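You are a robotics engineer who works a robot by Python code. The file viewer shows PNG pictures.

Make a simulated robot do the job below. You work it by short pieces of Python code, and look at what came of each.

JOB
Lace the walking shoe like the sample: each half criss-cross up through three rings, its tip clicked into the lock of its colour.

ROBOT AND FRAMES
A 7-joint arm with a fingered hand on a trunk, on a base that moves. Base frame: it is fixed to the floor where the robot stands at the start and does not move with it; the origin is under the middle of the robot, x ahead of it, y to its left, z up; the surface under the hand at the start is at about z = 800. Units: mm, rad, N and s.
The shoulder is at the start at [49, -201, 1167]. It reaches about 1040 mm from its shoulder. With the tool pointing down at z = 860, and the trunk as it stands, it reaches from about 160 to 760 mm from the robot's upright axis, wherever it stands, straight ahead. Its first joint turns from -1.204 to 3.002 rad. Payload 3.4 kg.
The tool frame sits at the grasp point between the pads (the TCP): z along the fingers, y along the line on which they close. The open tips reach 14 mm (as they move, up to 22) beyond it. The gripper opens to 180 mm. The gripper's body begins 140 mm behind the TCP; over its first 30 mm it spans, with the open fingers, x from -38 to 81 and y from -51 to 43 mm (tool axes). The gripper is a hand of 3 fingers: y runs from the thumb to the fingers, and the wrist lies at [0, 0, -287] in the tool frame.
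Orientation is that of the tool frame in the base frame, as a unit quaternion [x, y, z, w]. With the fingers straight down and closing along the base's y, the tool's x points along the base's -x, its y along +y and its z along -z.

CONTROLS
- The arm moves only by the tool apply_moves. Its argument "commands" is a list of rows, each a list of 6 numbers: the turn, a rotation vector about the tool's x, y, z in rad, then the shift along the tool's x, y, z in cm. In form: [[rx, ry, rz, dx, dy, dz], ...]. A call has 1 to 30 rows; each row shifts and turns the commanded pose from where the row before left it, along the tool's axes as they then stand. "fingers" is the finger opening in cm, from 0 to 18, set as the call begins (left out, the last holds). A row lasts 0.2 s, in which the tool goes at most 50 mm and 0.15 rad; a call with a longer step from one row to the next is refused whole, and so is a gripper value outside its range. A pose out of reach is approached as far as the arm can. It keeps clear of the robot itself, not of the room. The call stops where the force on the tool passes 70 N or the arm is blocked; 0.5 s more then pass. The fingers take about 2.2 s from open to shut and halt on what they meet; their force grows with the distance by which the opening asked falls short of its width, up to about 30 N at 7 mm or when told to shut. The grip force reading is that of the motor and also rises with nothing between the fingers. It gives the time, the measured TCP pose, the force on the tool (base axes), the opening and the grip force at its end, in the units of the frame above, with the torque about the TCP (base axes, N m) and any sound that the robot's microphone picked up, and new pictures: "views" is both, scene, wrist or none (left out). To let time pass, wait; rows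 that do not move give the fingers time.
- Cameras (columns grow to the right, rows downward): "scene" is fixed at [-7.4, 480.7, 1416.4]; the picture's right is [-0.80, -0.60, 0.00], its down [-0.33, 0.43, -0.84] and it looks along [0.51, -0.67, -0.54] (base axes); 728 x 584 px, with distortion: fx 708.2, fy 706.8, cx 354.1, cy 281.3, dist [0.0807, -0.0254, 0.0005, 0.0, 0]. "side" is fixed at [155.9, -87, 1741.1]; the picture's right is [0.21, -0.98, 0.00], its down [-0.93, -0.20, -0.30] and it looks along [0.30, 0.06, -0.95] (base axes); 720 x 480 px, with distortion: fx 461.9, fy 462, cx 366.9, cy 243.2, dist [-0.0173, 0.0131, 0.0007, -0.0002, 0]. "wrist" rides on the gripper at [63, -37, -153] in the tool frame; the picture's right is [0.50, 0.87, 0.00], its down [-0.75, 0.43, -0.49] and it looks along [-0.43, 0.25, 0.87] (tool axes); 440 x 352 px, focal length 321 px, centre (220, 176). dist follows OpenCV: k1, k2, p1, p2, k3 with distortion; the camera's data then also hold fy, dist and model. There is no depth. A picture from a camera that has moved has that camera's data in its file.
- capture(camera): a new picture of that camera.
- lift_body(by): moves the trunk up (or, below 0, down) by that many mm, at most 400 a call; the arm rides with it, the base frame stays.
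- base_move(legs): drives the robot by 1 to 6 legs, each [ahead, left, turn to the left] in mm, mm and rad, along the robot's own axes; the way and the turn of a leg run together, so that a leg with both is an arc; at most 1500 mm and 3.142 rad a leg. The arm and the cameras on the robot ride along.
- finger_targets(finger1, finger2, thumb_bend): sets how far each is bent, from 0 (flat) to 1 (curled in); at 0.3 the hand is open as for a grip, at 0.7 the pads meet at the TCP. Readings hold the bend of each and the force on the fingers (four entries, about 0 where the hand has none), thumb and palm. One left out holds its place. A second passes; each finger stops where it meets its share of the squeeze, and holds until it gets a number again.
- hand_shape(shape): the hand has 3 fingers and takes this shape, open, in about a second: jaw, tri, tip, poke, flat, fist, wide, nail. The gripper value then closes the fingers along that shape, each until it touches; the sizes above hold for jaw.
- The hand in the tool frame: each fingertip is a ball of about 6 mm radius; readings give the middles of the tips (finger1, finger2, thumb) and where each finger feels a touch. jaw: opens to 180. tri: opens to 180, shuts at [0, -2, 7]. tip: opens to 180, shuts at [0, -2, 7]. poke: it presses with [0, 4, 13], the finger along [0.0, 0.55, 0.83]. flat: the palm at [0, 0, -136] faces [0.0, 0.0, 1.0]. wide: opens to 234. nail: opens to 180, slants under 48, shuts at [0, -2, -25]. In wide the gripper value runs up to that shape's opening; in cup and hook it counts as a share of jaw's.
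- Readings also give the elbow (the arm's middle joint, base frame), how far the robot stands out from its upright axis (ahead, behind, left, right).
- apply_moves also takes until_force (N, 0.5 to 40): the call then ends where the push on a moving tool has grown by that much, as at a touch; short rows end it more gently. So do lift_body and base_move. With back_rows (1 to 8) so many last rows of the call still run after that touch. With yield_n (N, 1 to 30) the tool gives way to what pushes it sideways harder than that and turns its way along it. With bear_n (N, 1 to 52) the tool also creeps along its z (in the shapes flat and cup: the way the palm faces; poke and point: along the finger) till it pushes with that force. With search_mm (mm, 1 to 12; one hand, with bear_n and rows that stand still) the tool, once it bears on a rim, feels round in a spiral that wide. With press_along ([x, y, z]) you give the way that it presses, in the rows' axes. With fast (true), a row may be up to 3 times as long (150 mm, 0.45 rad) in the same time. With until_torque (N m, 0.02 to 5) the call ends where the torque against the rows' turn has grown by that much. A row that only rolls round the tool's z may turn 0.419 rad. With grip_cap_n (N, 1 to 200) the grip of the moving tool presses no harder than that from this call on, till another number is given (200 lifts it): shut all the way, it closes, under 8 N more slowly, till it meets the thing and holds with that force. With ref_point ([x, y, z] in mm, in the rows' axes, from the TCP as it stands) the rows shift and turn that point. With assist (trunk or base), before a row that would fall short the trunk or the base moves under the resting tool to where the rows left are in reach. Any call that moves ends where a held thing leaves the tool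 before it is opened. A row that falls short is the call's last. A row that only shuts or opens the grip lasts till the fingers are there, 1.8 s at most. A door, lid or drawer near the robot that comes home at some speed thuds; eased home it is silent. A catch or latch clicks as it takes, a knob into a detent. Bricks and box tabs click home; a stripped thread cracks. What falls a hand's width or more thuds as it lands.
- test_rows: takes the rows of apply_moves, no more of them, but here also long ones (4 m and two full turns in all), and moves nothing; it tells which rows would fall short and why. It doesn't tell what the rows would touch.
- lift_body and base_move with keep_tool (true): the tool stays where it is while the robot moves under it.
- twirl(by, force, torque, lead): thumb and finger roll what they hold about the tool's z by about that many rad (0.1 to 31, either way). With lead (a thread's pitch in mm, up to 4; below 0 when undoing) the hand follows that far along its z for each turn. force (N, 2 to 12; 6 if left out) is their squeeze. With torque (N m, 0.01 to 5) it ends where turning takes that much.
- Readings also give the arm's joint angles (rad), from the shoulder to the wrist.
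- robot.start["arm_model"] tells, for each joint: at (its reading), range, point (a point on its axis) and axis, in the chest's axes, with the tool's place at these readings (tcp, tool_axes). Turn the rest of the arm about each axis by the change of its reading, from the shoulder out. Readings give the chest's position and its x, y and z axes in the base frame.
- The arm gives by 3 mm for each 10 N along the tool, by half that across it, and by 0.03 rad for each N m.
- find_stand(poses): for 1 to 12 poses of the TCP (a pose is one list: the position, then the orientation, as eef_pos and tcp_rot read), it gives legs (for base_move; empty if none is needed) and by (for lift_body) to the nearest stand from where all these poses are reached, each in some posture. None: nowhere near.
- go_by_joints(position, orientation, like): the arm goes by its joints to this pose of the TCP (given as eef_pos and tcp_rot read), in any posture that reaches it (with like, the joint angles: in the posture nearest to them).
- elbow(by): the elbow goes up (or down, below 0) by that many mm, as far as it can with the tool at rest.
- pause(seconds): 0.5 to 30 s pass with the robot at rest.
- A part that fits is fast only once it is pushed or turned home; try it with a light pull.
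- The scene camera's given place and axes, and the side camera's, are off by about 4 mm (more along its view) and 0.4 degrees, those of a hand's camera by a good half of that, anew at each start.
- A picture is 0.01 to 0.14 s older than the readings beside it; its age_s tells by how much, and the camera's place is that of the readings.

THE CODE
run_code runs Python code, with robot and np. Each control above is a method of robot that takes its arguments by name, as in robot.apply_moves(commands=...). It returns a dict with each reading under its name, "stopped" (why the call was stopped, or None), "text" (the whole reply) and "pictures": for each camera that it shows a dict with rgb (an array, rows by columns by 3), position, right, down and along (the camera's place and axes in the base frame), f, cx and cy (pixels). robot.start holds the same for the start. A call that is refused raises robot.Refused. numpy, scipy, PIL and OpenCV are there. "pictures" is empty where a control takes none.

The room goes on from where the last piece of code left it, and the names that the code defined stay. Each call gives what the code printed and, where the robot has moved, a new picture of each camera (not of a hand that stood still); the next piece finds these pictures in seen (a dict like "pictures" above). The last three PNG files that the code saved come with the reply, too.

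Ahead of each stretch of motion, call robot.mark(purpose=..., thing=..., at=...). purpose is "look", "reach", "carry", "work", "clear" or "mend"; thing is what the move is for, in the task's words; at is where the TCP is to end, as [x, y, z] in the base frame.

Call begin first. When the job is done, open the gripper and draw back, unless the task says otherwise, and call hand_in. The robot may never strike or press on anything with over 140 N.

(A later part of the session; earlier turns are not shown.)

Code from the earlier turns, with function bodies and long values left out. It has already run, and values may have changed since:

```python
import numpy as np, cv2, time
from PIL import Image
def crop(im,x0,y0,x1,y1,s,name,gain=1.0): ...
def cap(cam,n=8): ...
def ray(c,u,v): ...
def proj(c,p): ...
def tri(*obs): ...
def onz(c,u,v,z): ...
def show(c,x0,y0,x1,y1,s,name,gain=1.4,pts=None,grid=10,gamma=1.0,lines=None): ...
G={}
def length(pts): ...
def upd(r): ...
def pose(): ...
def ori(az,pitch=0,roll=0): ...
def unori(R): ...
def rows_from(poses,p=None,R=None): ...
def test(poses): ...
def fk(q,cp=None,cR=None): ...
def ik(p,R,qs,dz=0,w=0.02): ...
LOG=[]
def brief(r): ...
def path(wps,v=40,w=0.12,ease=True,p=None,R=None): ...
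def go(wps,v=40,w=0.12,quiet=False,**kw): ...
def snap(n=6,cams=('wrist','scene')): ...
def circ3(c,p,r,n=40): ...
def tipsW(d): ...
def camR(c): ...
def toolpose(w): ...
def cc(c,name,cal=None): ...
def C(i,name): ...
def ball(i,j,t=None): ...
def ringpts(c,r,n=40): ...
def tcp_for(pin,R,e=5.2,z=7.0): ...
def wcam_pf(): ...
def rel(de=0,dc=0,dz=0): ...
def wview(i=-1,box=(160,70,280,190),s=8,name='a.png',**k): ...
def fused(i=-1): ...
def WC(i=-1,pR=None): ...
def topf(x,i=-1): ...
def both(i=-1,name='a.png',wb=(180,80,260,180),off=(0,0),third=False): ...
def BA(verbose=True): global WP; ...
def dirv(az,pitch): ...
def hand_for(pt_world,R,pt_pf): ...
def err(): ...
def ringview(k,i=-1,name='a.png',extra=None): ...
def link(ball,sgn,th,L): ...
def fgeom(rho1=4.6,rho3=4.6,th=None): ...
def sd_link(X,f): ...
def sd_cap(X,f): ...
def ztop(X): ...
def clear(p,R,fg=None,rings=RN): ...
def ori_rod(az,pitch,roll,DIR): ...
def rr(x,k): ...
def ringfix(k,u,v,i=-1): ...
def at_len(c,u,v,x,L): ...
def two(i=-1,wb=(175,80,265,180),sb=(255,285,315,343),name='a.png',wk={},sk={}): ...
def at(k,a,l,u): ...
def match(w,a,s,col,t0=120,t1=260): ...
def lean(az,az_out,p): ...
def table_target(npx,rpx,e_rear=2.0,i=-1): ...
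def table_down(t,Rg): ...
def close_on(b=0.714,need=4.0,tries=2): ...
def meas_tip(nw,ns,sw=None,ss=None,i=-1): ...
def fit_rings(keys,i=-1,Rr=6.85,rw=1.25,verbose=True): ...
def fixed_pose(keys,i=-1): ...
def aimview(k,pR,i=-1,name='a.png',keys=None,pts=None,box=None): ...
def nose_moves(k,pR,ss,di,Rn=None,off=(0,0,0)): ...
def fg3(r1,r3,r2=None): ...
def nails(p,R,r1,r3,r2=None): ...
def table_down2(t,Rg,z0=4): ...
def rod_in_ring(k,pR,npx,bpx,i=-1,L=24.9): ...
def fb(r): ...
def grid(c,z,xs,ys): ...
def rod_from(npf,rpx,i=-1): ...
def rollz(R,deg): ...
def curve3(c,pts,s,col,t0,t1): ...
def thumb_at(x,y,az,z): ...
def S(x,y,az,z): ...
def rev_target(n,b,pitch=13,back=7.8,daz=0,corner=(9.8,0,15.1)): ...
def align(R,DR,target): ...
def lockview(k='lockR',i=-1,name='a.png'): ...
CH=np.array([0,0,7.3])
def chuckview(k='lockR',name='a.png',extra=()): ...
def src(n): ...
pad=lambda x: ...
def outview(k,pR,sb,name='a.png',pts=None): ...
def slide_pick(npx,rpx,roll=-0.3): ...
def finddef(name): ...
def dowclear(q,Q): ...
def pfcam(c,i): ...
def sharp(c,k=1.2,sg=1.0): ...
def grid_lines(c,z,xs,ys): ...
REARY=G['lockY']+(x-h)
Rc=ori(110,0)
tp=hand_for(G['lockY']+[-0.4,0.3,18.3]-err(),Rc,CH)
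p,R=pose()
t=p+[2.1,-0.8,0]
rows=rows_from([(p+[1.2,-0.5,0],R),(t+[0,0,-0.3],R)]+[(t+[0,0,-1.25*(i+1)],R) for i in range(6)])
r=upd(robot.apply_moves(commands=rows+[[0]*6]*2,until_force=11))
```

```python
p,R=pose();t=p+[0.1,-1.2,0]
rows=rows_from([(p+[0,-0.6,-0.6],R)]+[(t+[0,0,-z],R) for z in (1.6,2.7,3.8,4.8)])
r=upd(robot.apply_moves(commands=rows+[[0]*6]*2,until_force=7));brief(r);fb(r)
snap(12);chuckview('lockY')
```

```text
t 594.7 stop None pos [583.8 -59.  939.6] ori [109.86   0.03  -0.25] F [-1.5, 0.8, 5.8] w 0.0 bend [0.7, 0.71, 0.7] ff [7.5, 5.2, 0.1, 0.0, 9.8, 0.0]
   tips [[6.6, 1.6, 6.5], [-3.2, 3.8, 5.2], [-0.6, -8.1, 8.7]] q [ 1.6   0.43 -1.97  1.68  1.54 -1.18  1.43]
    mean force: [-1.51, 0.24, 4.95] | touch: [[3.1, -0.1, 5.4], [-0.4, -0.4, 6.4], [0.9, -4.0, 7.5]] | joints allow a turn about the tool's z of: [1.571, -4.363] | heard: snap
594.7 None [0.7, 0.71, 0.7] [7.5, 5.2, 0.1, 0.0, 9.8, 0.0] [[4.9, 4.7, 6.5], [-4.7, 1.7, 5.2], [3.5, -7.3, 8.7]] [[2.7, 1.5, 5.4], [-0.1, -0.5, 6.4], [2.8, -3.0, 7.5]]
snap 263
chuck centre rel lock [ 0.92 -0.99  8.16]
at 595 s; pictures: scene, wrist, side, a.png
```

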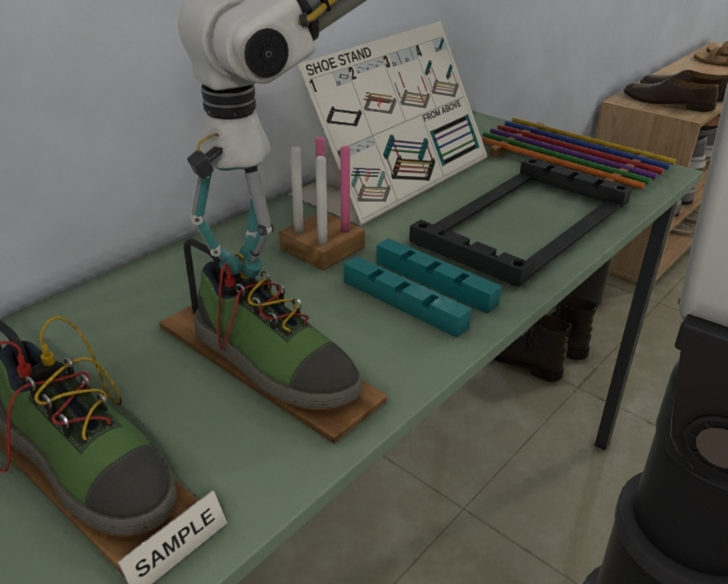

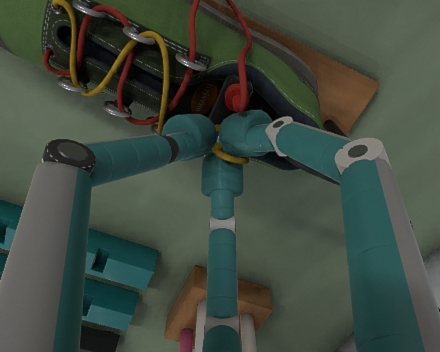

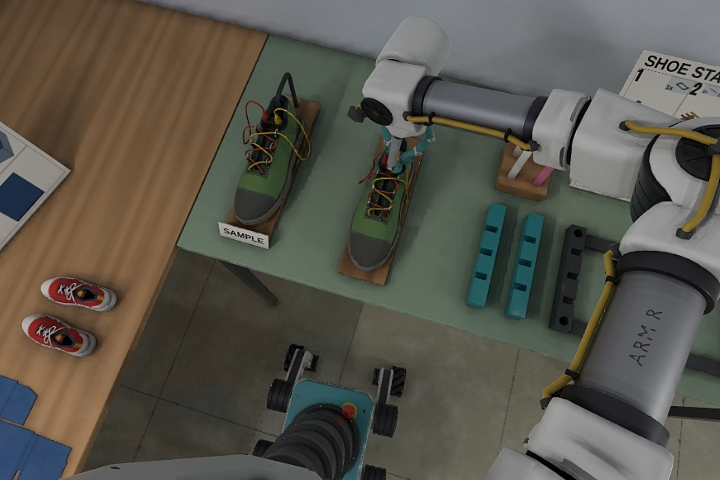

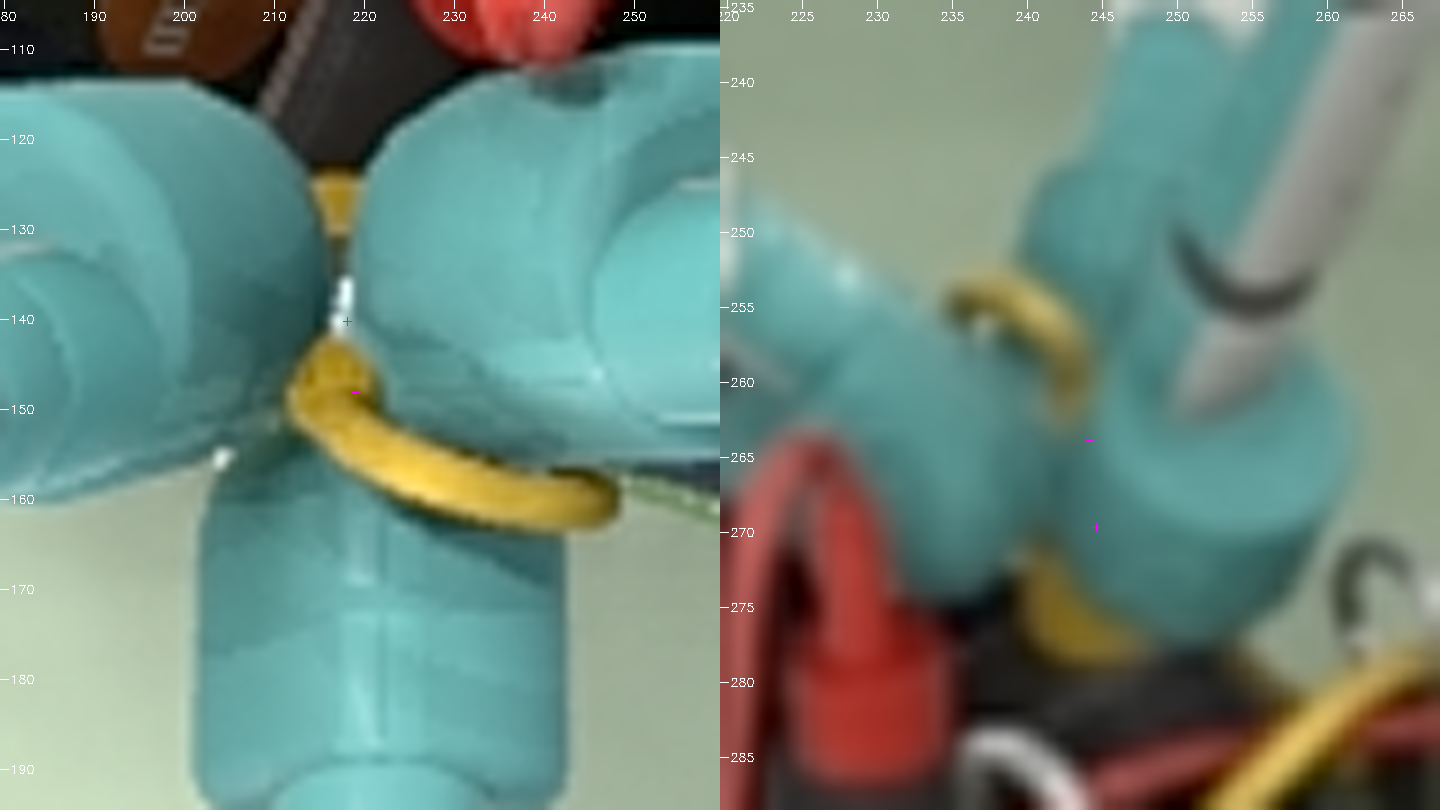

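```python
p,R=pose();t=p+[-0.8,0.1,0]
rows=rows_from([(t+[0,0,-z],R) for z in (1.0,2.0,3.0,4.0)])
r=upd(robot.apply_moves(commands=rows+[[0]*6]*2,until_force=6));brief(r);fb(r)
snap(12);chuckview('lockY')
```

```text
t 597.1 stop stopped in row 6: the force on the tool changed by as much as was asked; the commanded pose now lies on the row's line, as far along as the tool got pos [583.4 -59.6 937.4] ori [109.93   0.03  -0.25] F [-5.0, -1.0, 1.5] w 0.0 bend [0.71, 0.7, 0.7] ff [0.0, 4.0, 0.0, 0.2, 10.1, 0.0]
   tips [[7.1, -7.1, 4.9], [-5.5, 0.9, 7.9], [0.7, -5.9, 7.8]] q [ 1.59  0.43 -1.97  1.68  1.54 -1.18  1.43]
    mean force: [1.24, -0.33, 9.75] | touch: [-, [-1.1, 2.5, 10.9], [0.6, -3.4, 8.6]] | joints allow a turn about the tool's z of: [1.571, -4.363] | stopped in row 6: the force on the tool changed by as much as was asked; the commanded pose now lies on the row's line, as far along as the tool got
597.1 stopped in row 6: the force on the tool changed by as much as was asked; the commanded pose now lies on the row's line, as far along as the tool got [0.71, 0.7, 0.7] [0.0, 4.0, 0.0, 0.2, 10.1, 0.0] [[9.7, -2.6, 4.9], [-5.2, -2.0, 7.9], [3.6, -4.8, 7.8]] [None, [-2.2, 1.6, 10.9], [2.2, -2.6, 8.6]]
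snap 264
chuck centre rel lock [ 1.   -1.57  6.51]
at 597 s; pictures: scene, wrist, side, a.png
```

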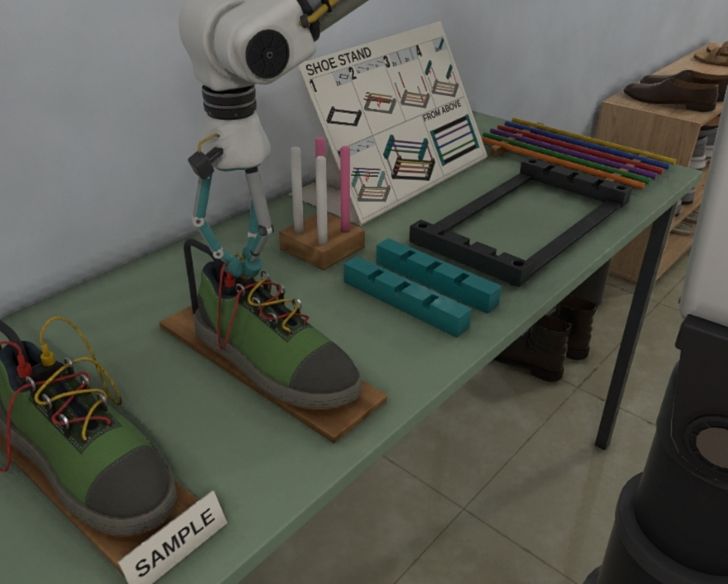

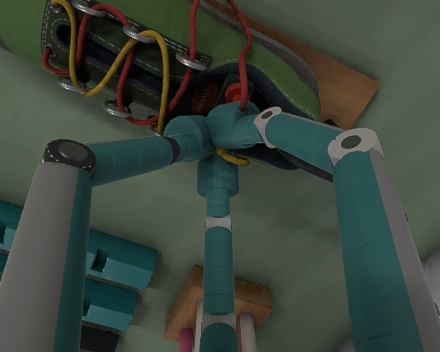

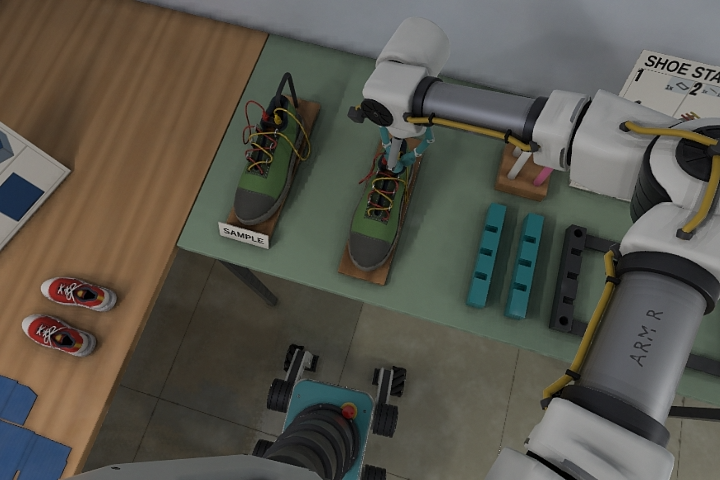

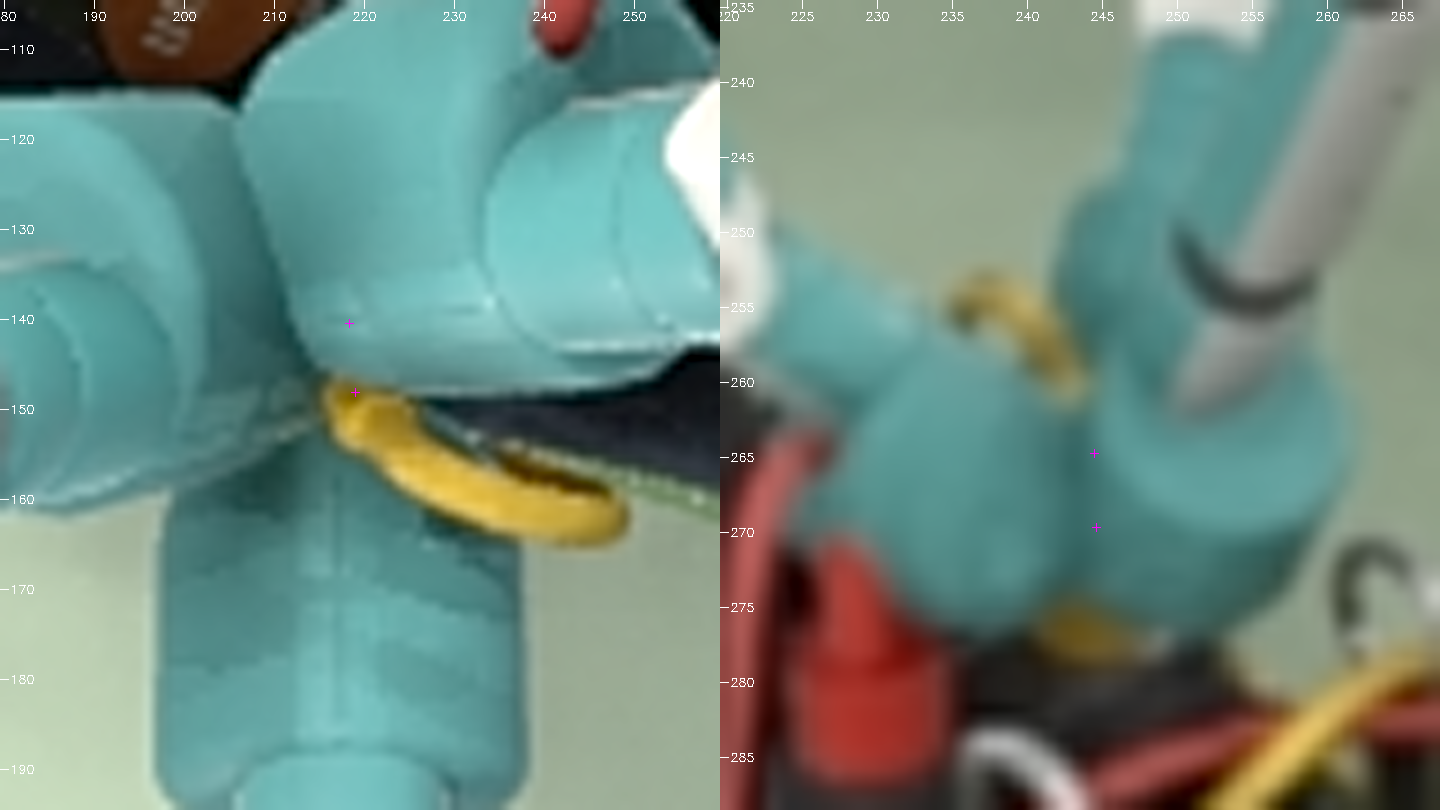

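```python
r=upd(robot.finger_targets(finger1=0.668,thumb_bend=0.668,finger2=0.668));brief(r);fb(r)
snap(24);chuckview('lockY')
```

```text
t 598.1 stop None pos [585.7 -59.7 938.9] ori [110.02  -0.01  -0.36] F [0.0, 0.5, 0.4] w 12.3 bend [0.66, 0.66, 0.66] ff [0.0, 0.1, 0.1, 0.0, 0.1, 0.0]
   tips [[13.1, 8.4, 6.7], [-13.9, 6.9, 7.1], [0.4, -15.7, 7.6]] q [ 1.59  0.43 -1.97  1.68  1.54 -1.18  1.43]
    mean force: [-0.65, 0.04, 0.22]
598.1 None [0.66, 0.66, 0.66] [0.0, 0.1, 0.1, 0.0, 0.1, 0.0] [[7.1, 13.8, 6.7], [-15.5, -1.0, 7.1], [8.2, -13.4, 7.6]] []
snap 265
chuck centre rel lock [ 2.78 -1.84  7.08]
at 598 s; pictures: scene, wrist, side, a.png
```

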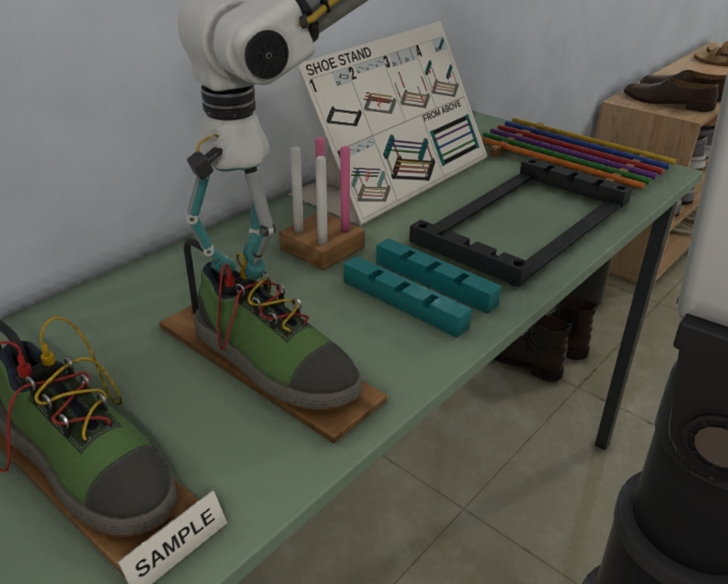

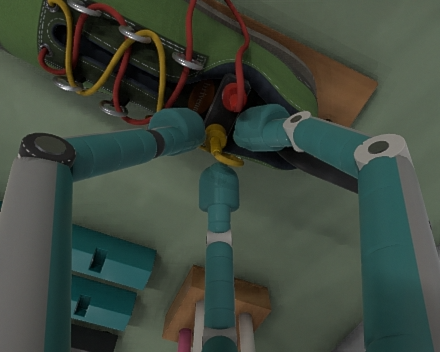

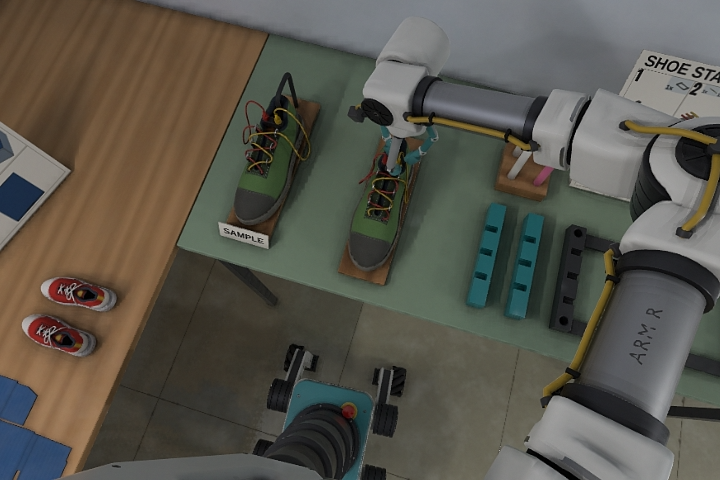

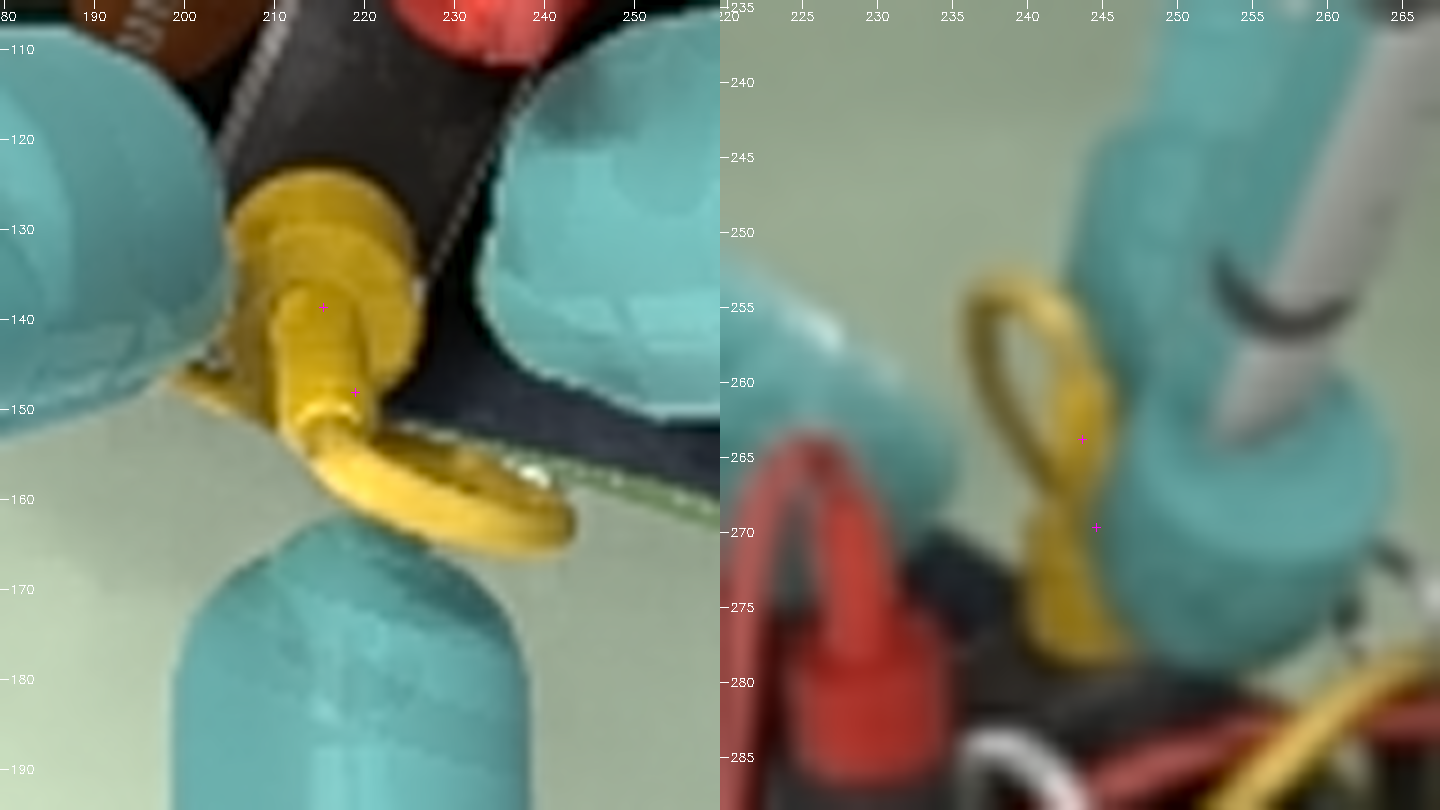

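```python
p,R=pose()
robot.mark(purpose='work',thing='yellow tip, check with a light pull',at=[float(v) for v in p+[-2.3,1.0,6.5]])
r=upd(robot.apply_moves(commands=rows_from([(p+[-1.2,0.5,2.2],R),(p+[-2.3,1.0,4.3],R)])));fb(r)
r=upd(robot.finger_targets(thumb_bend=0.704,finger1=0.709,finger2=0.709));fb(r);print(r['force'],r.get('mean force'))
snap(12);chuckview('lockY')
```

```text
598.9 None [0.66, 0.66, 0.66] [0.0, 0.0, 0.0, 0.0, 0.0, 0.1] [[8.2, 13.8, 6.7], [-15.5, -1.0, 7.1], [8.2, -13.4, 7.6]] []
600.6 None [0.7, 0.7, 0.69] [4.4, 4.9, 0.0, 0.0, 4.5, 0.1] [[2.9, 7.0, 8.6], [-7.4, -0.4, 7.1], [2.8, -5.9, 6.1]] [[1.3, 3.2, 6.7], [-3.5, -0.6, 8.0], [1.9, -1.5, 7.0]]
[0.0, -1.7, 0.5] [-0.2, -0.4, 0.41]
snap 266
chuck centre rel lock [ 1.33  0.65 10.27]
at 601 s; pictures: scene, wrist, side, a.png
```

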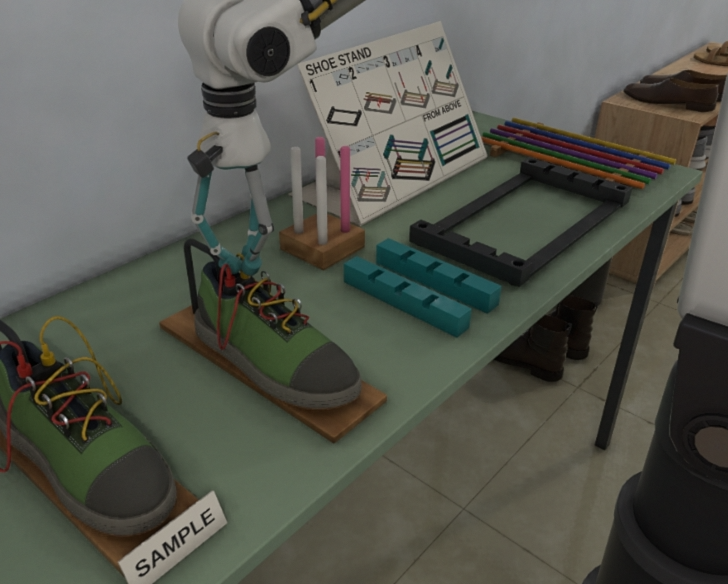

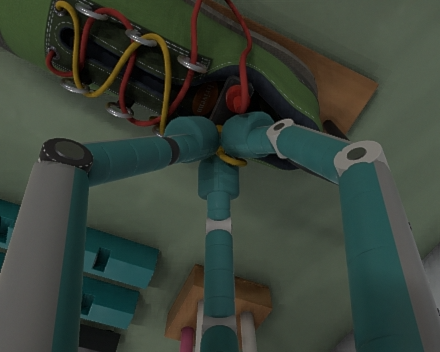

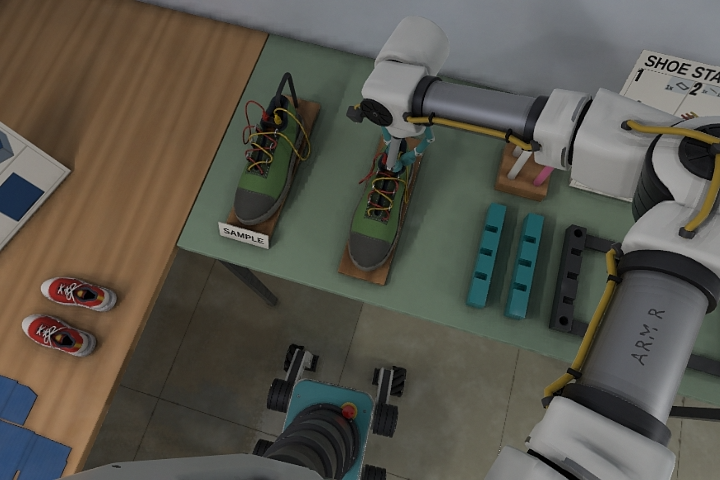

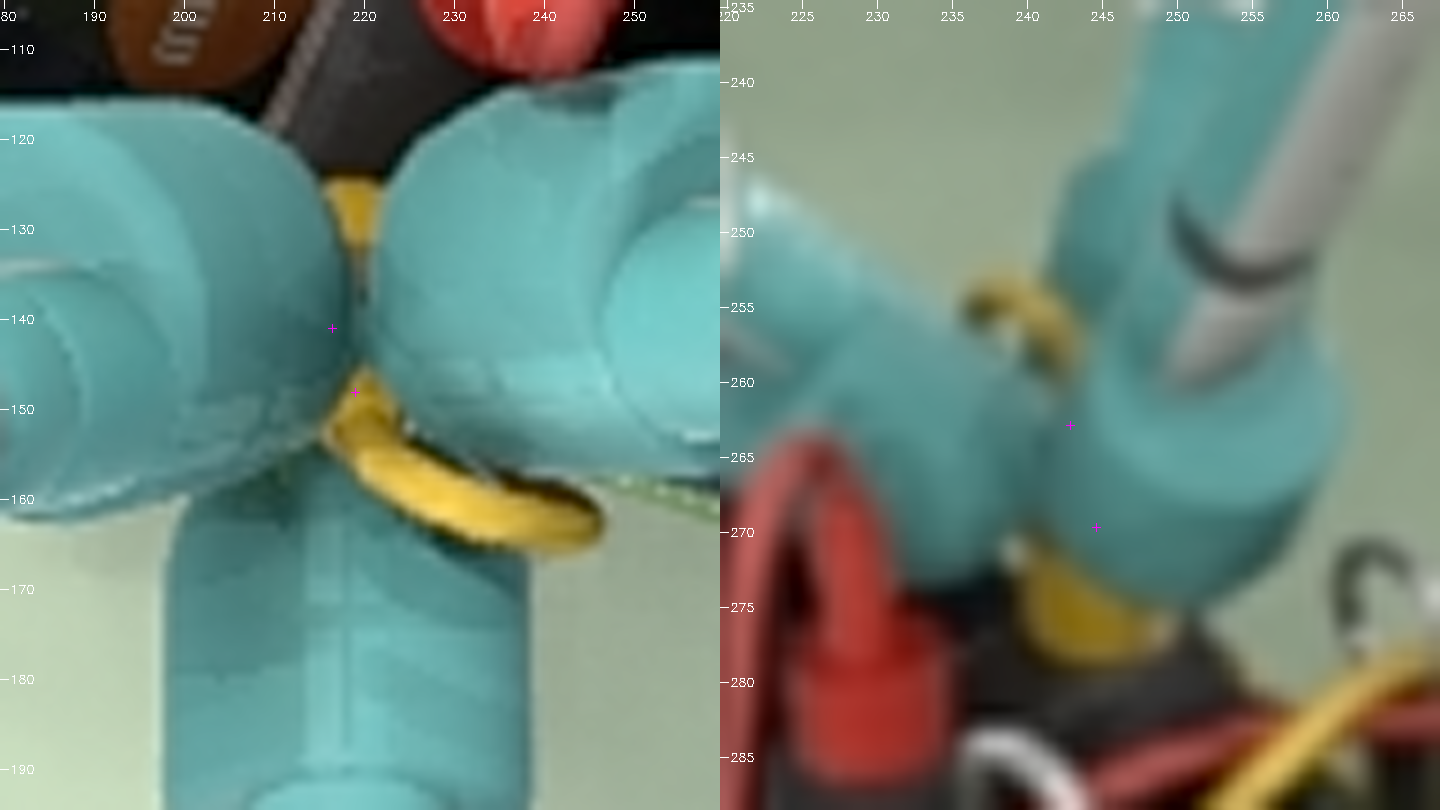

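```python
p,R=pose()
rows=rows_from([(p+[0,0,0.75*(i+1)],R) for i in range(4)])
r=upd(robot.apply_moves(commands=rows+[[0]*6]*3));brief(r);fb(r)
snap(16);chuckview('lockY')
ims=[]
for i in (261,262,263,264,265,266,len(LOG)-1):
    a=show(sharp(C(i,'scene')),230,243,252,281,10,None,1.8,gamma=.9,grid=5);cv2.putText(a,str(i),(150,40),0,0.7,(255,255,0),2);ims.append(a)
Image.fromarray(np.hstack(ims)).save('b.png')
```

```text
t 602.1 stop None pos [583.1 -57.1 942.3] ori [109.86   0.1   -0.4 ] F [-0.6, -0.9, -3.3] w 0.0 bend [0.7, 0.7, 0.69] ff [4.0, 4.5, 0.1, 0.0, 4.4, 0.1]
   tips [[6.0, 4.6, 8.6], [-6.6, 3.3, 7.1], [-0.2, -6.8, 6.4]] q [ 1.6   0.44 -1.97  1.7   1.54 -1.19  1.44]
    mean force: [-0.84, -0.89, -4.02] | touch: [[3.1, 1.2, 6.5], [-3.3, 2.6, 8.2], [0.7, -2.3, 7.0]] | joints allow a turn about the tool's z of: [1.571, -4.363]
602.1 None [0.7, 0.7, 0.69] [4.0, 4.5, 0.1, 0.0, 4.4, 0.1] [[2.9, 7.0, 8.6], [-7.4, -0.4, 7.1], [3.2, -6.0, 6.4]] [[2.1, 2.6, 6.5], [-4.2, 0.6, 8.2], [1.8, -1.6, 7.0]]
snap 267
chuck centre rel lock [ 1.08  1.08 11.37]
at 602 s; pictures: scene, wrist, side, a.png, b.png
```

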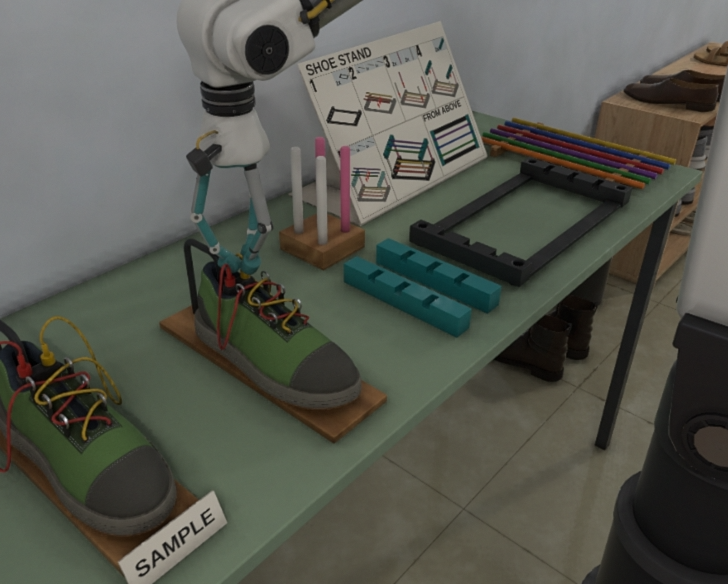

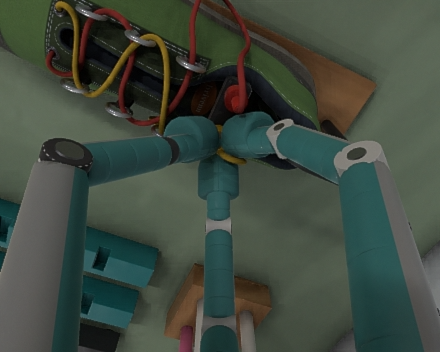

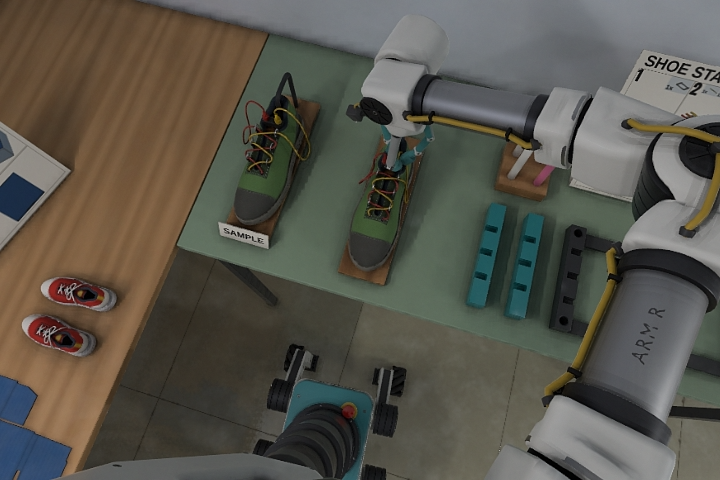

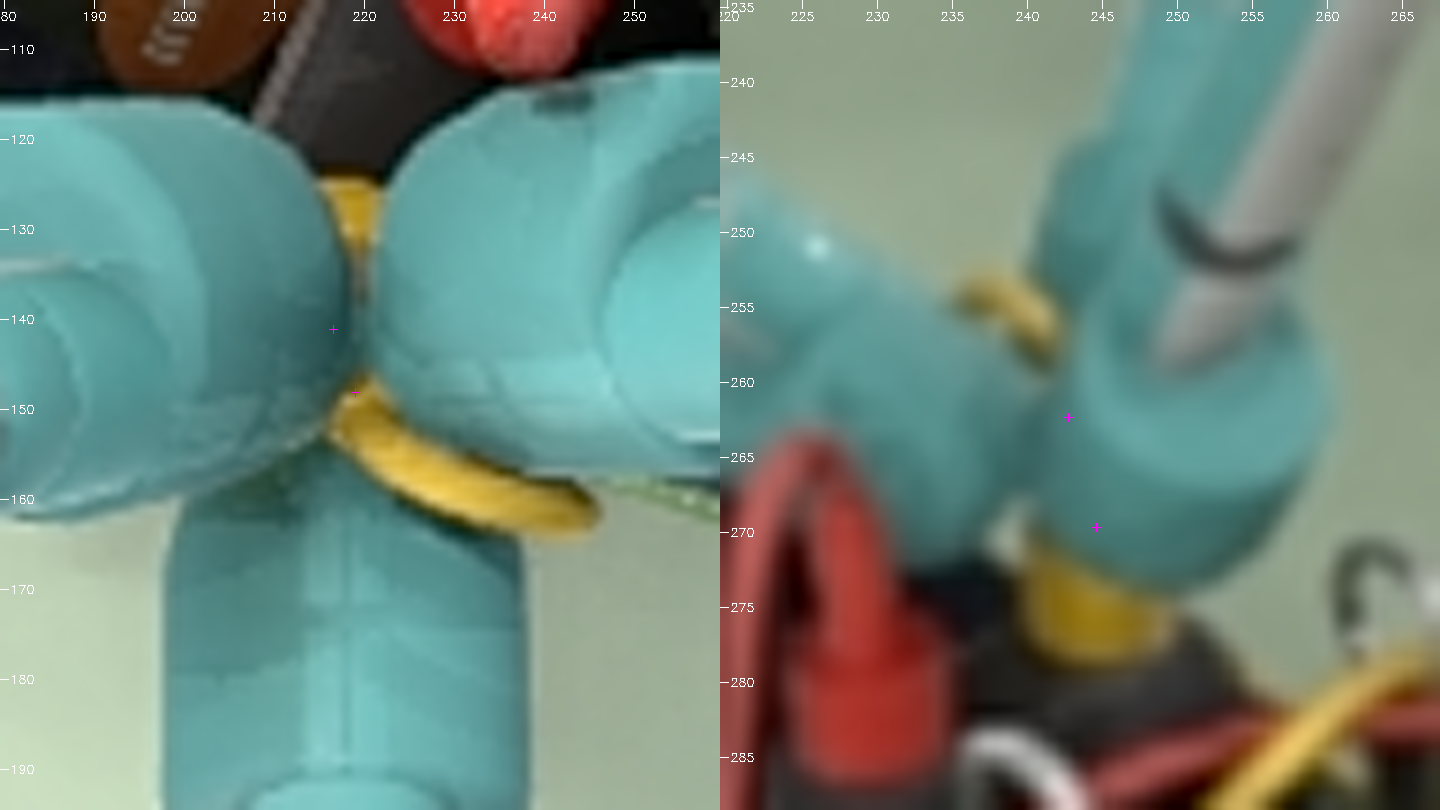

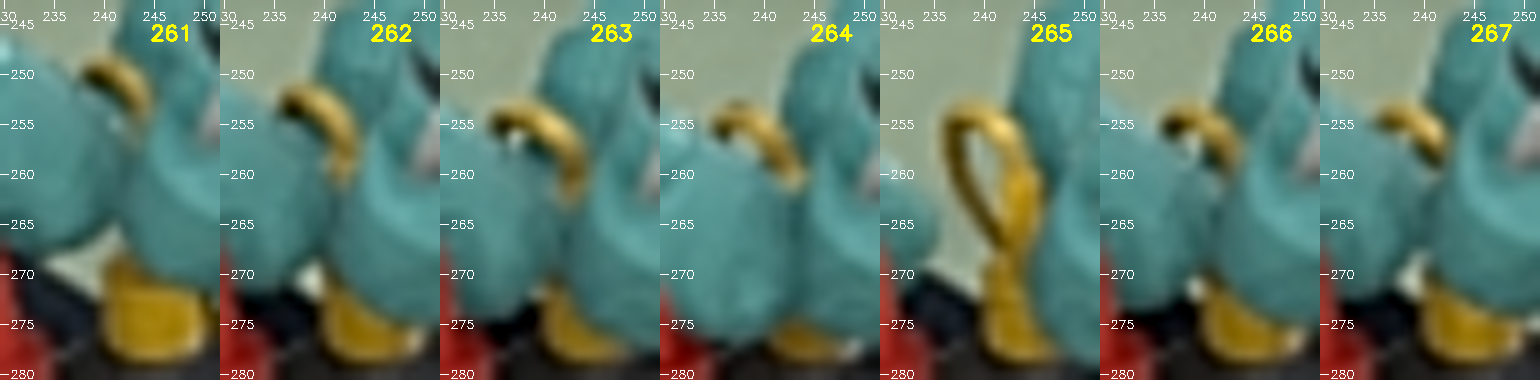

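```python
robot.mark(purpose='clear',thing='yellow tip and the laced shoe',at=[470,-190,1060])
r=upd(robot.finger_targets(finger1=0.665,thumb_bend=0.665,finger2=0.665));brief(r)
p,R=pose()
r=go([(p+[0,0,12],R),(p+[-1,-3,48],R)],14,0.1)
r=go([(np.array([545,-105,1030.]),ori(112)),(np.array([470,-190,1060.]),ori(116))],28,0.1,fingers=8)
snap(24)
s=C(-1,'scene');sd=cc(cap('side',24),'side')
a=show(sd,235,85,325,190,8,None,1.6,grid=10);b_=show(sd,345,135,435,240,8,None,1.6,grid=10)
Image.fromarray(np.hstack([a,b_])).save('a.png')
a=show(s,0,310,130,455,6,None,1.6,grid=10);b_=show(s,200,230,330,375,6,None,1.6,grid=10)
Image.fromarray(np.hstack([a,b_])).save('b.png')
```

```text
t 603.1 stop None pos [583.8 -57.5 945.9] ori [109.86  -0.05  -0.47] F [-0.5, -0.8, -0.8] w 12.4 bend [0.66, 0.66, 0.66] ff [0.1, 0.0, 0.1, 0.0, 0.0, 0.1]
   tips [[14.0, 7.4, 6.6], [-13.7, 7.4, 7.8], [0.7, -15.5, 6.6]] q [ 1.6   0.44 -1.96  1.7   1.54 -1.19  1.44]
    mean force: [-0.4, -0.24, -1.02]
t 604.4 stop None pos [582.1 -59.  991.5] ori [109.86  -0.01  -0.36] F [-0.2, 0.3, -0.4] w 12.3 bend [0.66, 0.66, 0.66] ff [0.0, 0.1, 0.0, 0.0, 0.0, 0.1]
   tips [[14.0, 7.4, 6.6], [-13.4, 7.1, 6.7], [-0.3, -14.6, 6.2]] q [ 1.67  0.47 -1.92  1.74  1.59 -1.25  1.44]
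    joints allow a turn about the tool's z of: [1.571, -4.363]
t 606.5 stop None pos [ 471.3 -190.7 1061.5] ori [116.03  -0.     0.  ] F [-0.2, 0.6, -0.5] w 78.9 bend [0.53, 0.52, 0.52] ff [0.1, 0.1, 0.0, 0.0, 0.0, 0.1]
   tips [[39.8, 23.6, 7.7], [-40.1, 22.3, 7.8], [0.7, -46.4, 7.1]] q [ 1.84  0.92 -1.94  2.23  1.6  -1.36  1.35]
    joints allow a turn about the tool's z of: [1.571, -4.189]
snap 268
at 607 s; pictures: scene, wrist, side, a.png, b.png
```

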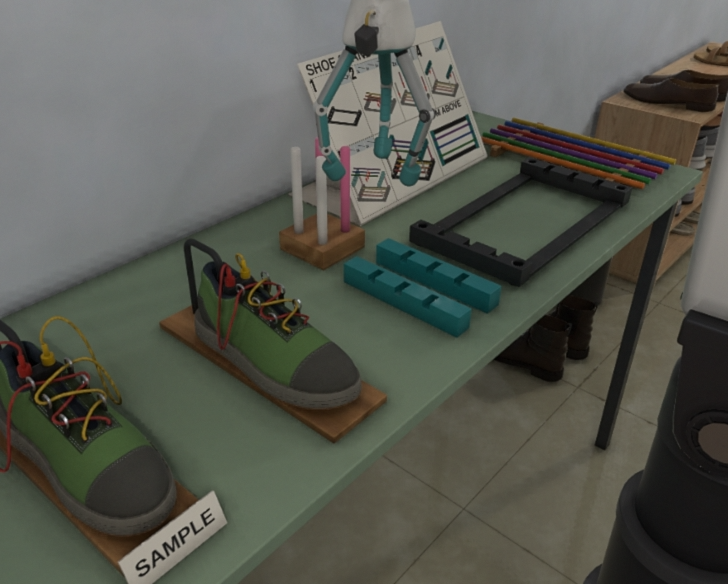

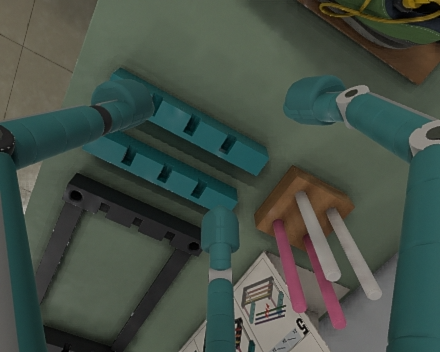

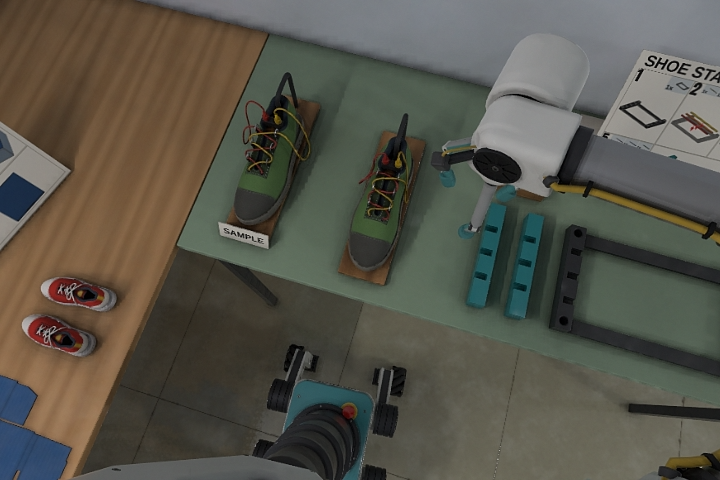

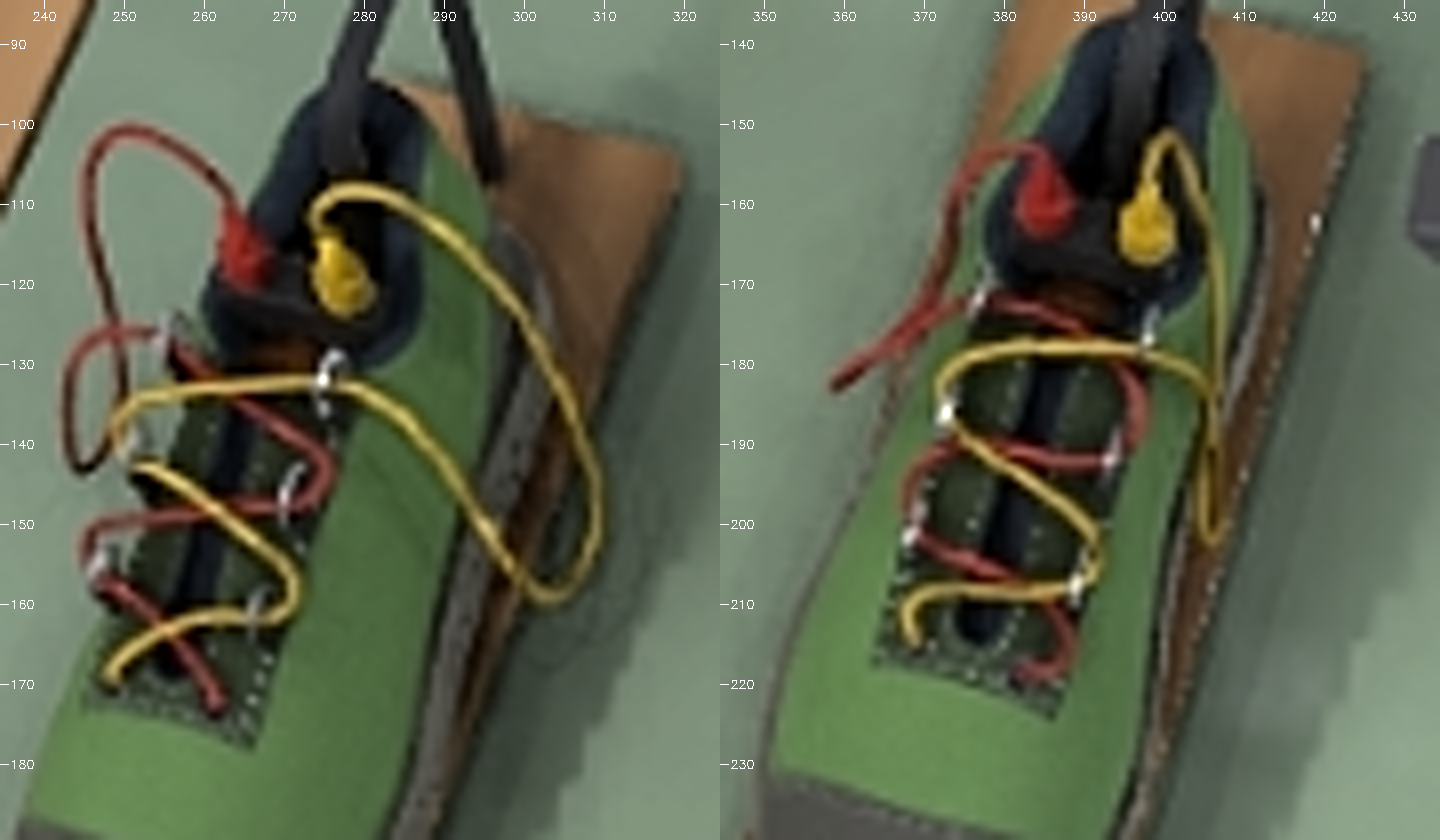

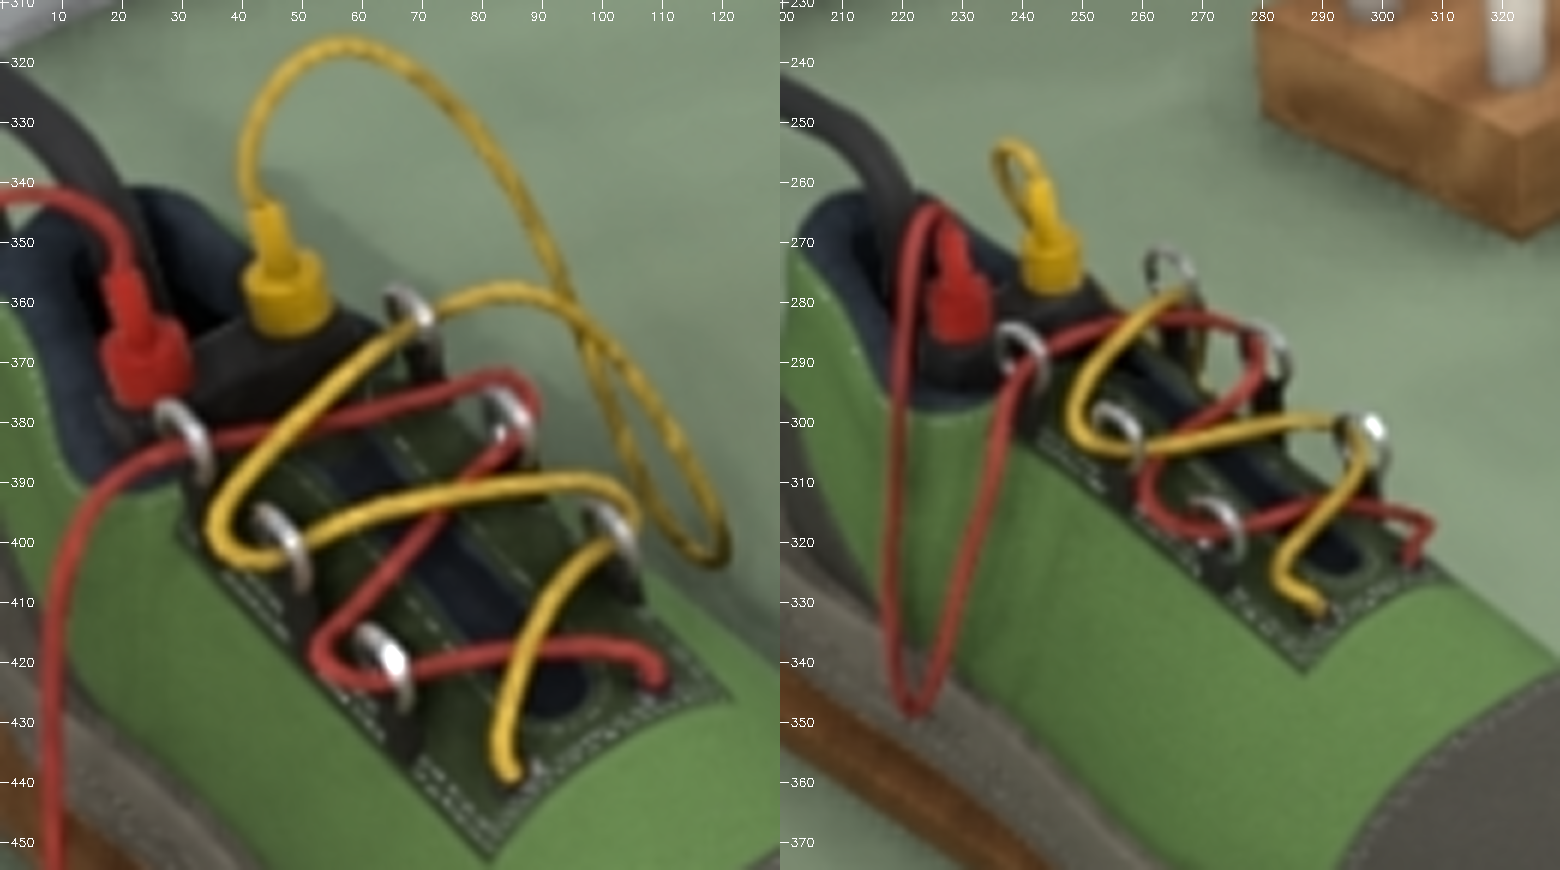

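```python
ims=[show(sharp(C(i,'scene')),216,248,254,290,14,None,1.8,gamma=.9,grid=5,pts=proj(C(i,'scene'),np.array([G['lockR']+[0,0,16],G['lockY']+[0,0,16]]))) for i in (169,268)]
Image.fromarray(np.hstack(ims)).save('a.png')
a=show(WC(267),30,0,260,140,6,None,2.4,gamma=.8,grid=0);b_=show(WC(255),60,140,290,280,6,None,2.4,gamma=.8,grid=0)
Image.fromarray(np.vstack([a,b_])).save('b.png')
s0=robot.start['pictures']['scene']['rgb'].astype(float);s1=C(268,'scene')['rgb'].astype(float)
d=np.abs(cv2.GaussianBlur(s0,(0,0),1)*s1.mean()/s0.mean()-cv2.GaussianBlur(s1,(0,0),1))
Image.fromarray(np.hstack([np.clip(s0*1.3,0,255),np.clip(d*5,0,255)]).astype(np.uint8)).save('c.png')
```

```text
at 607 s; pictures: a.png, b.png, c.png
```

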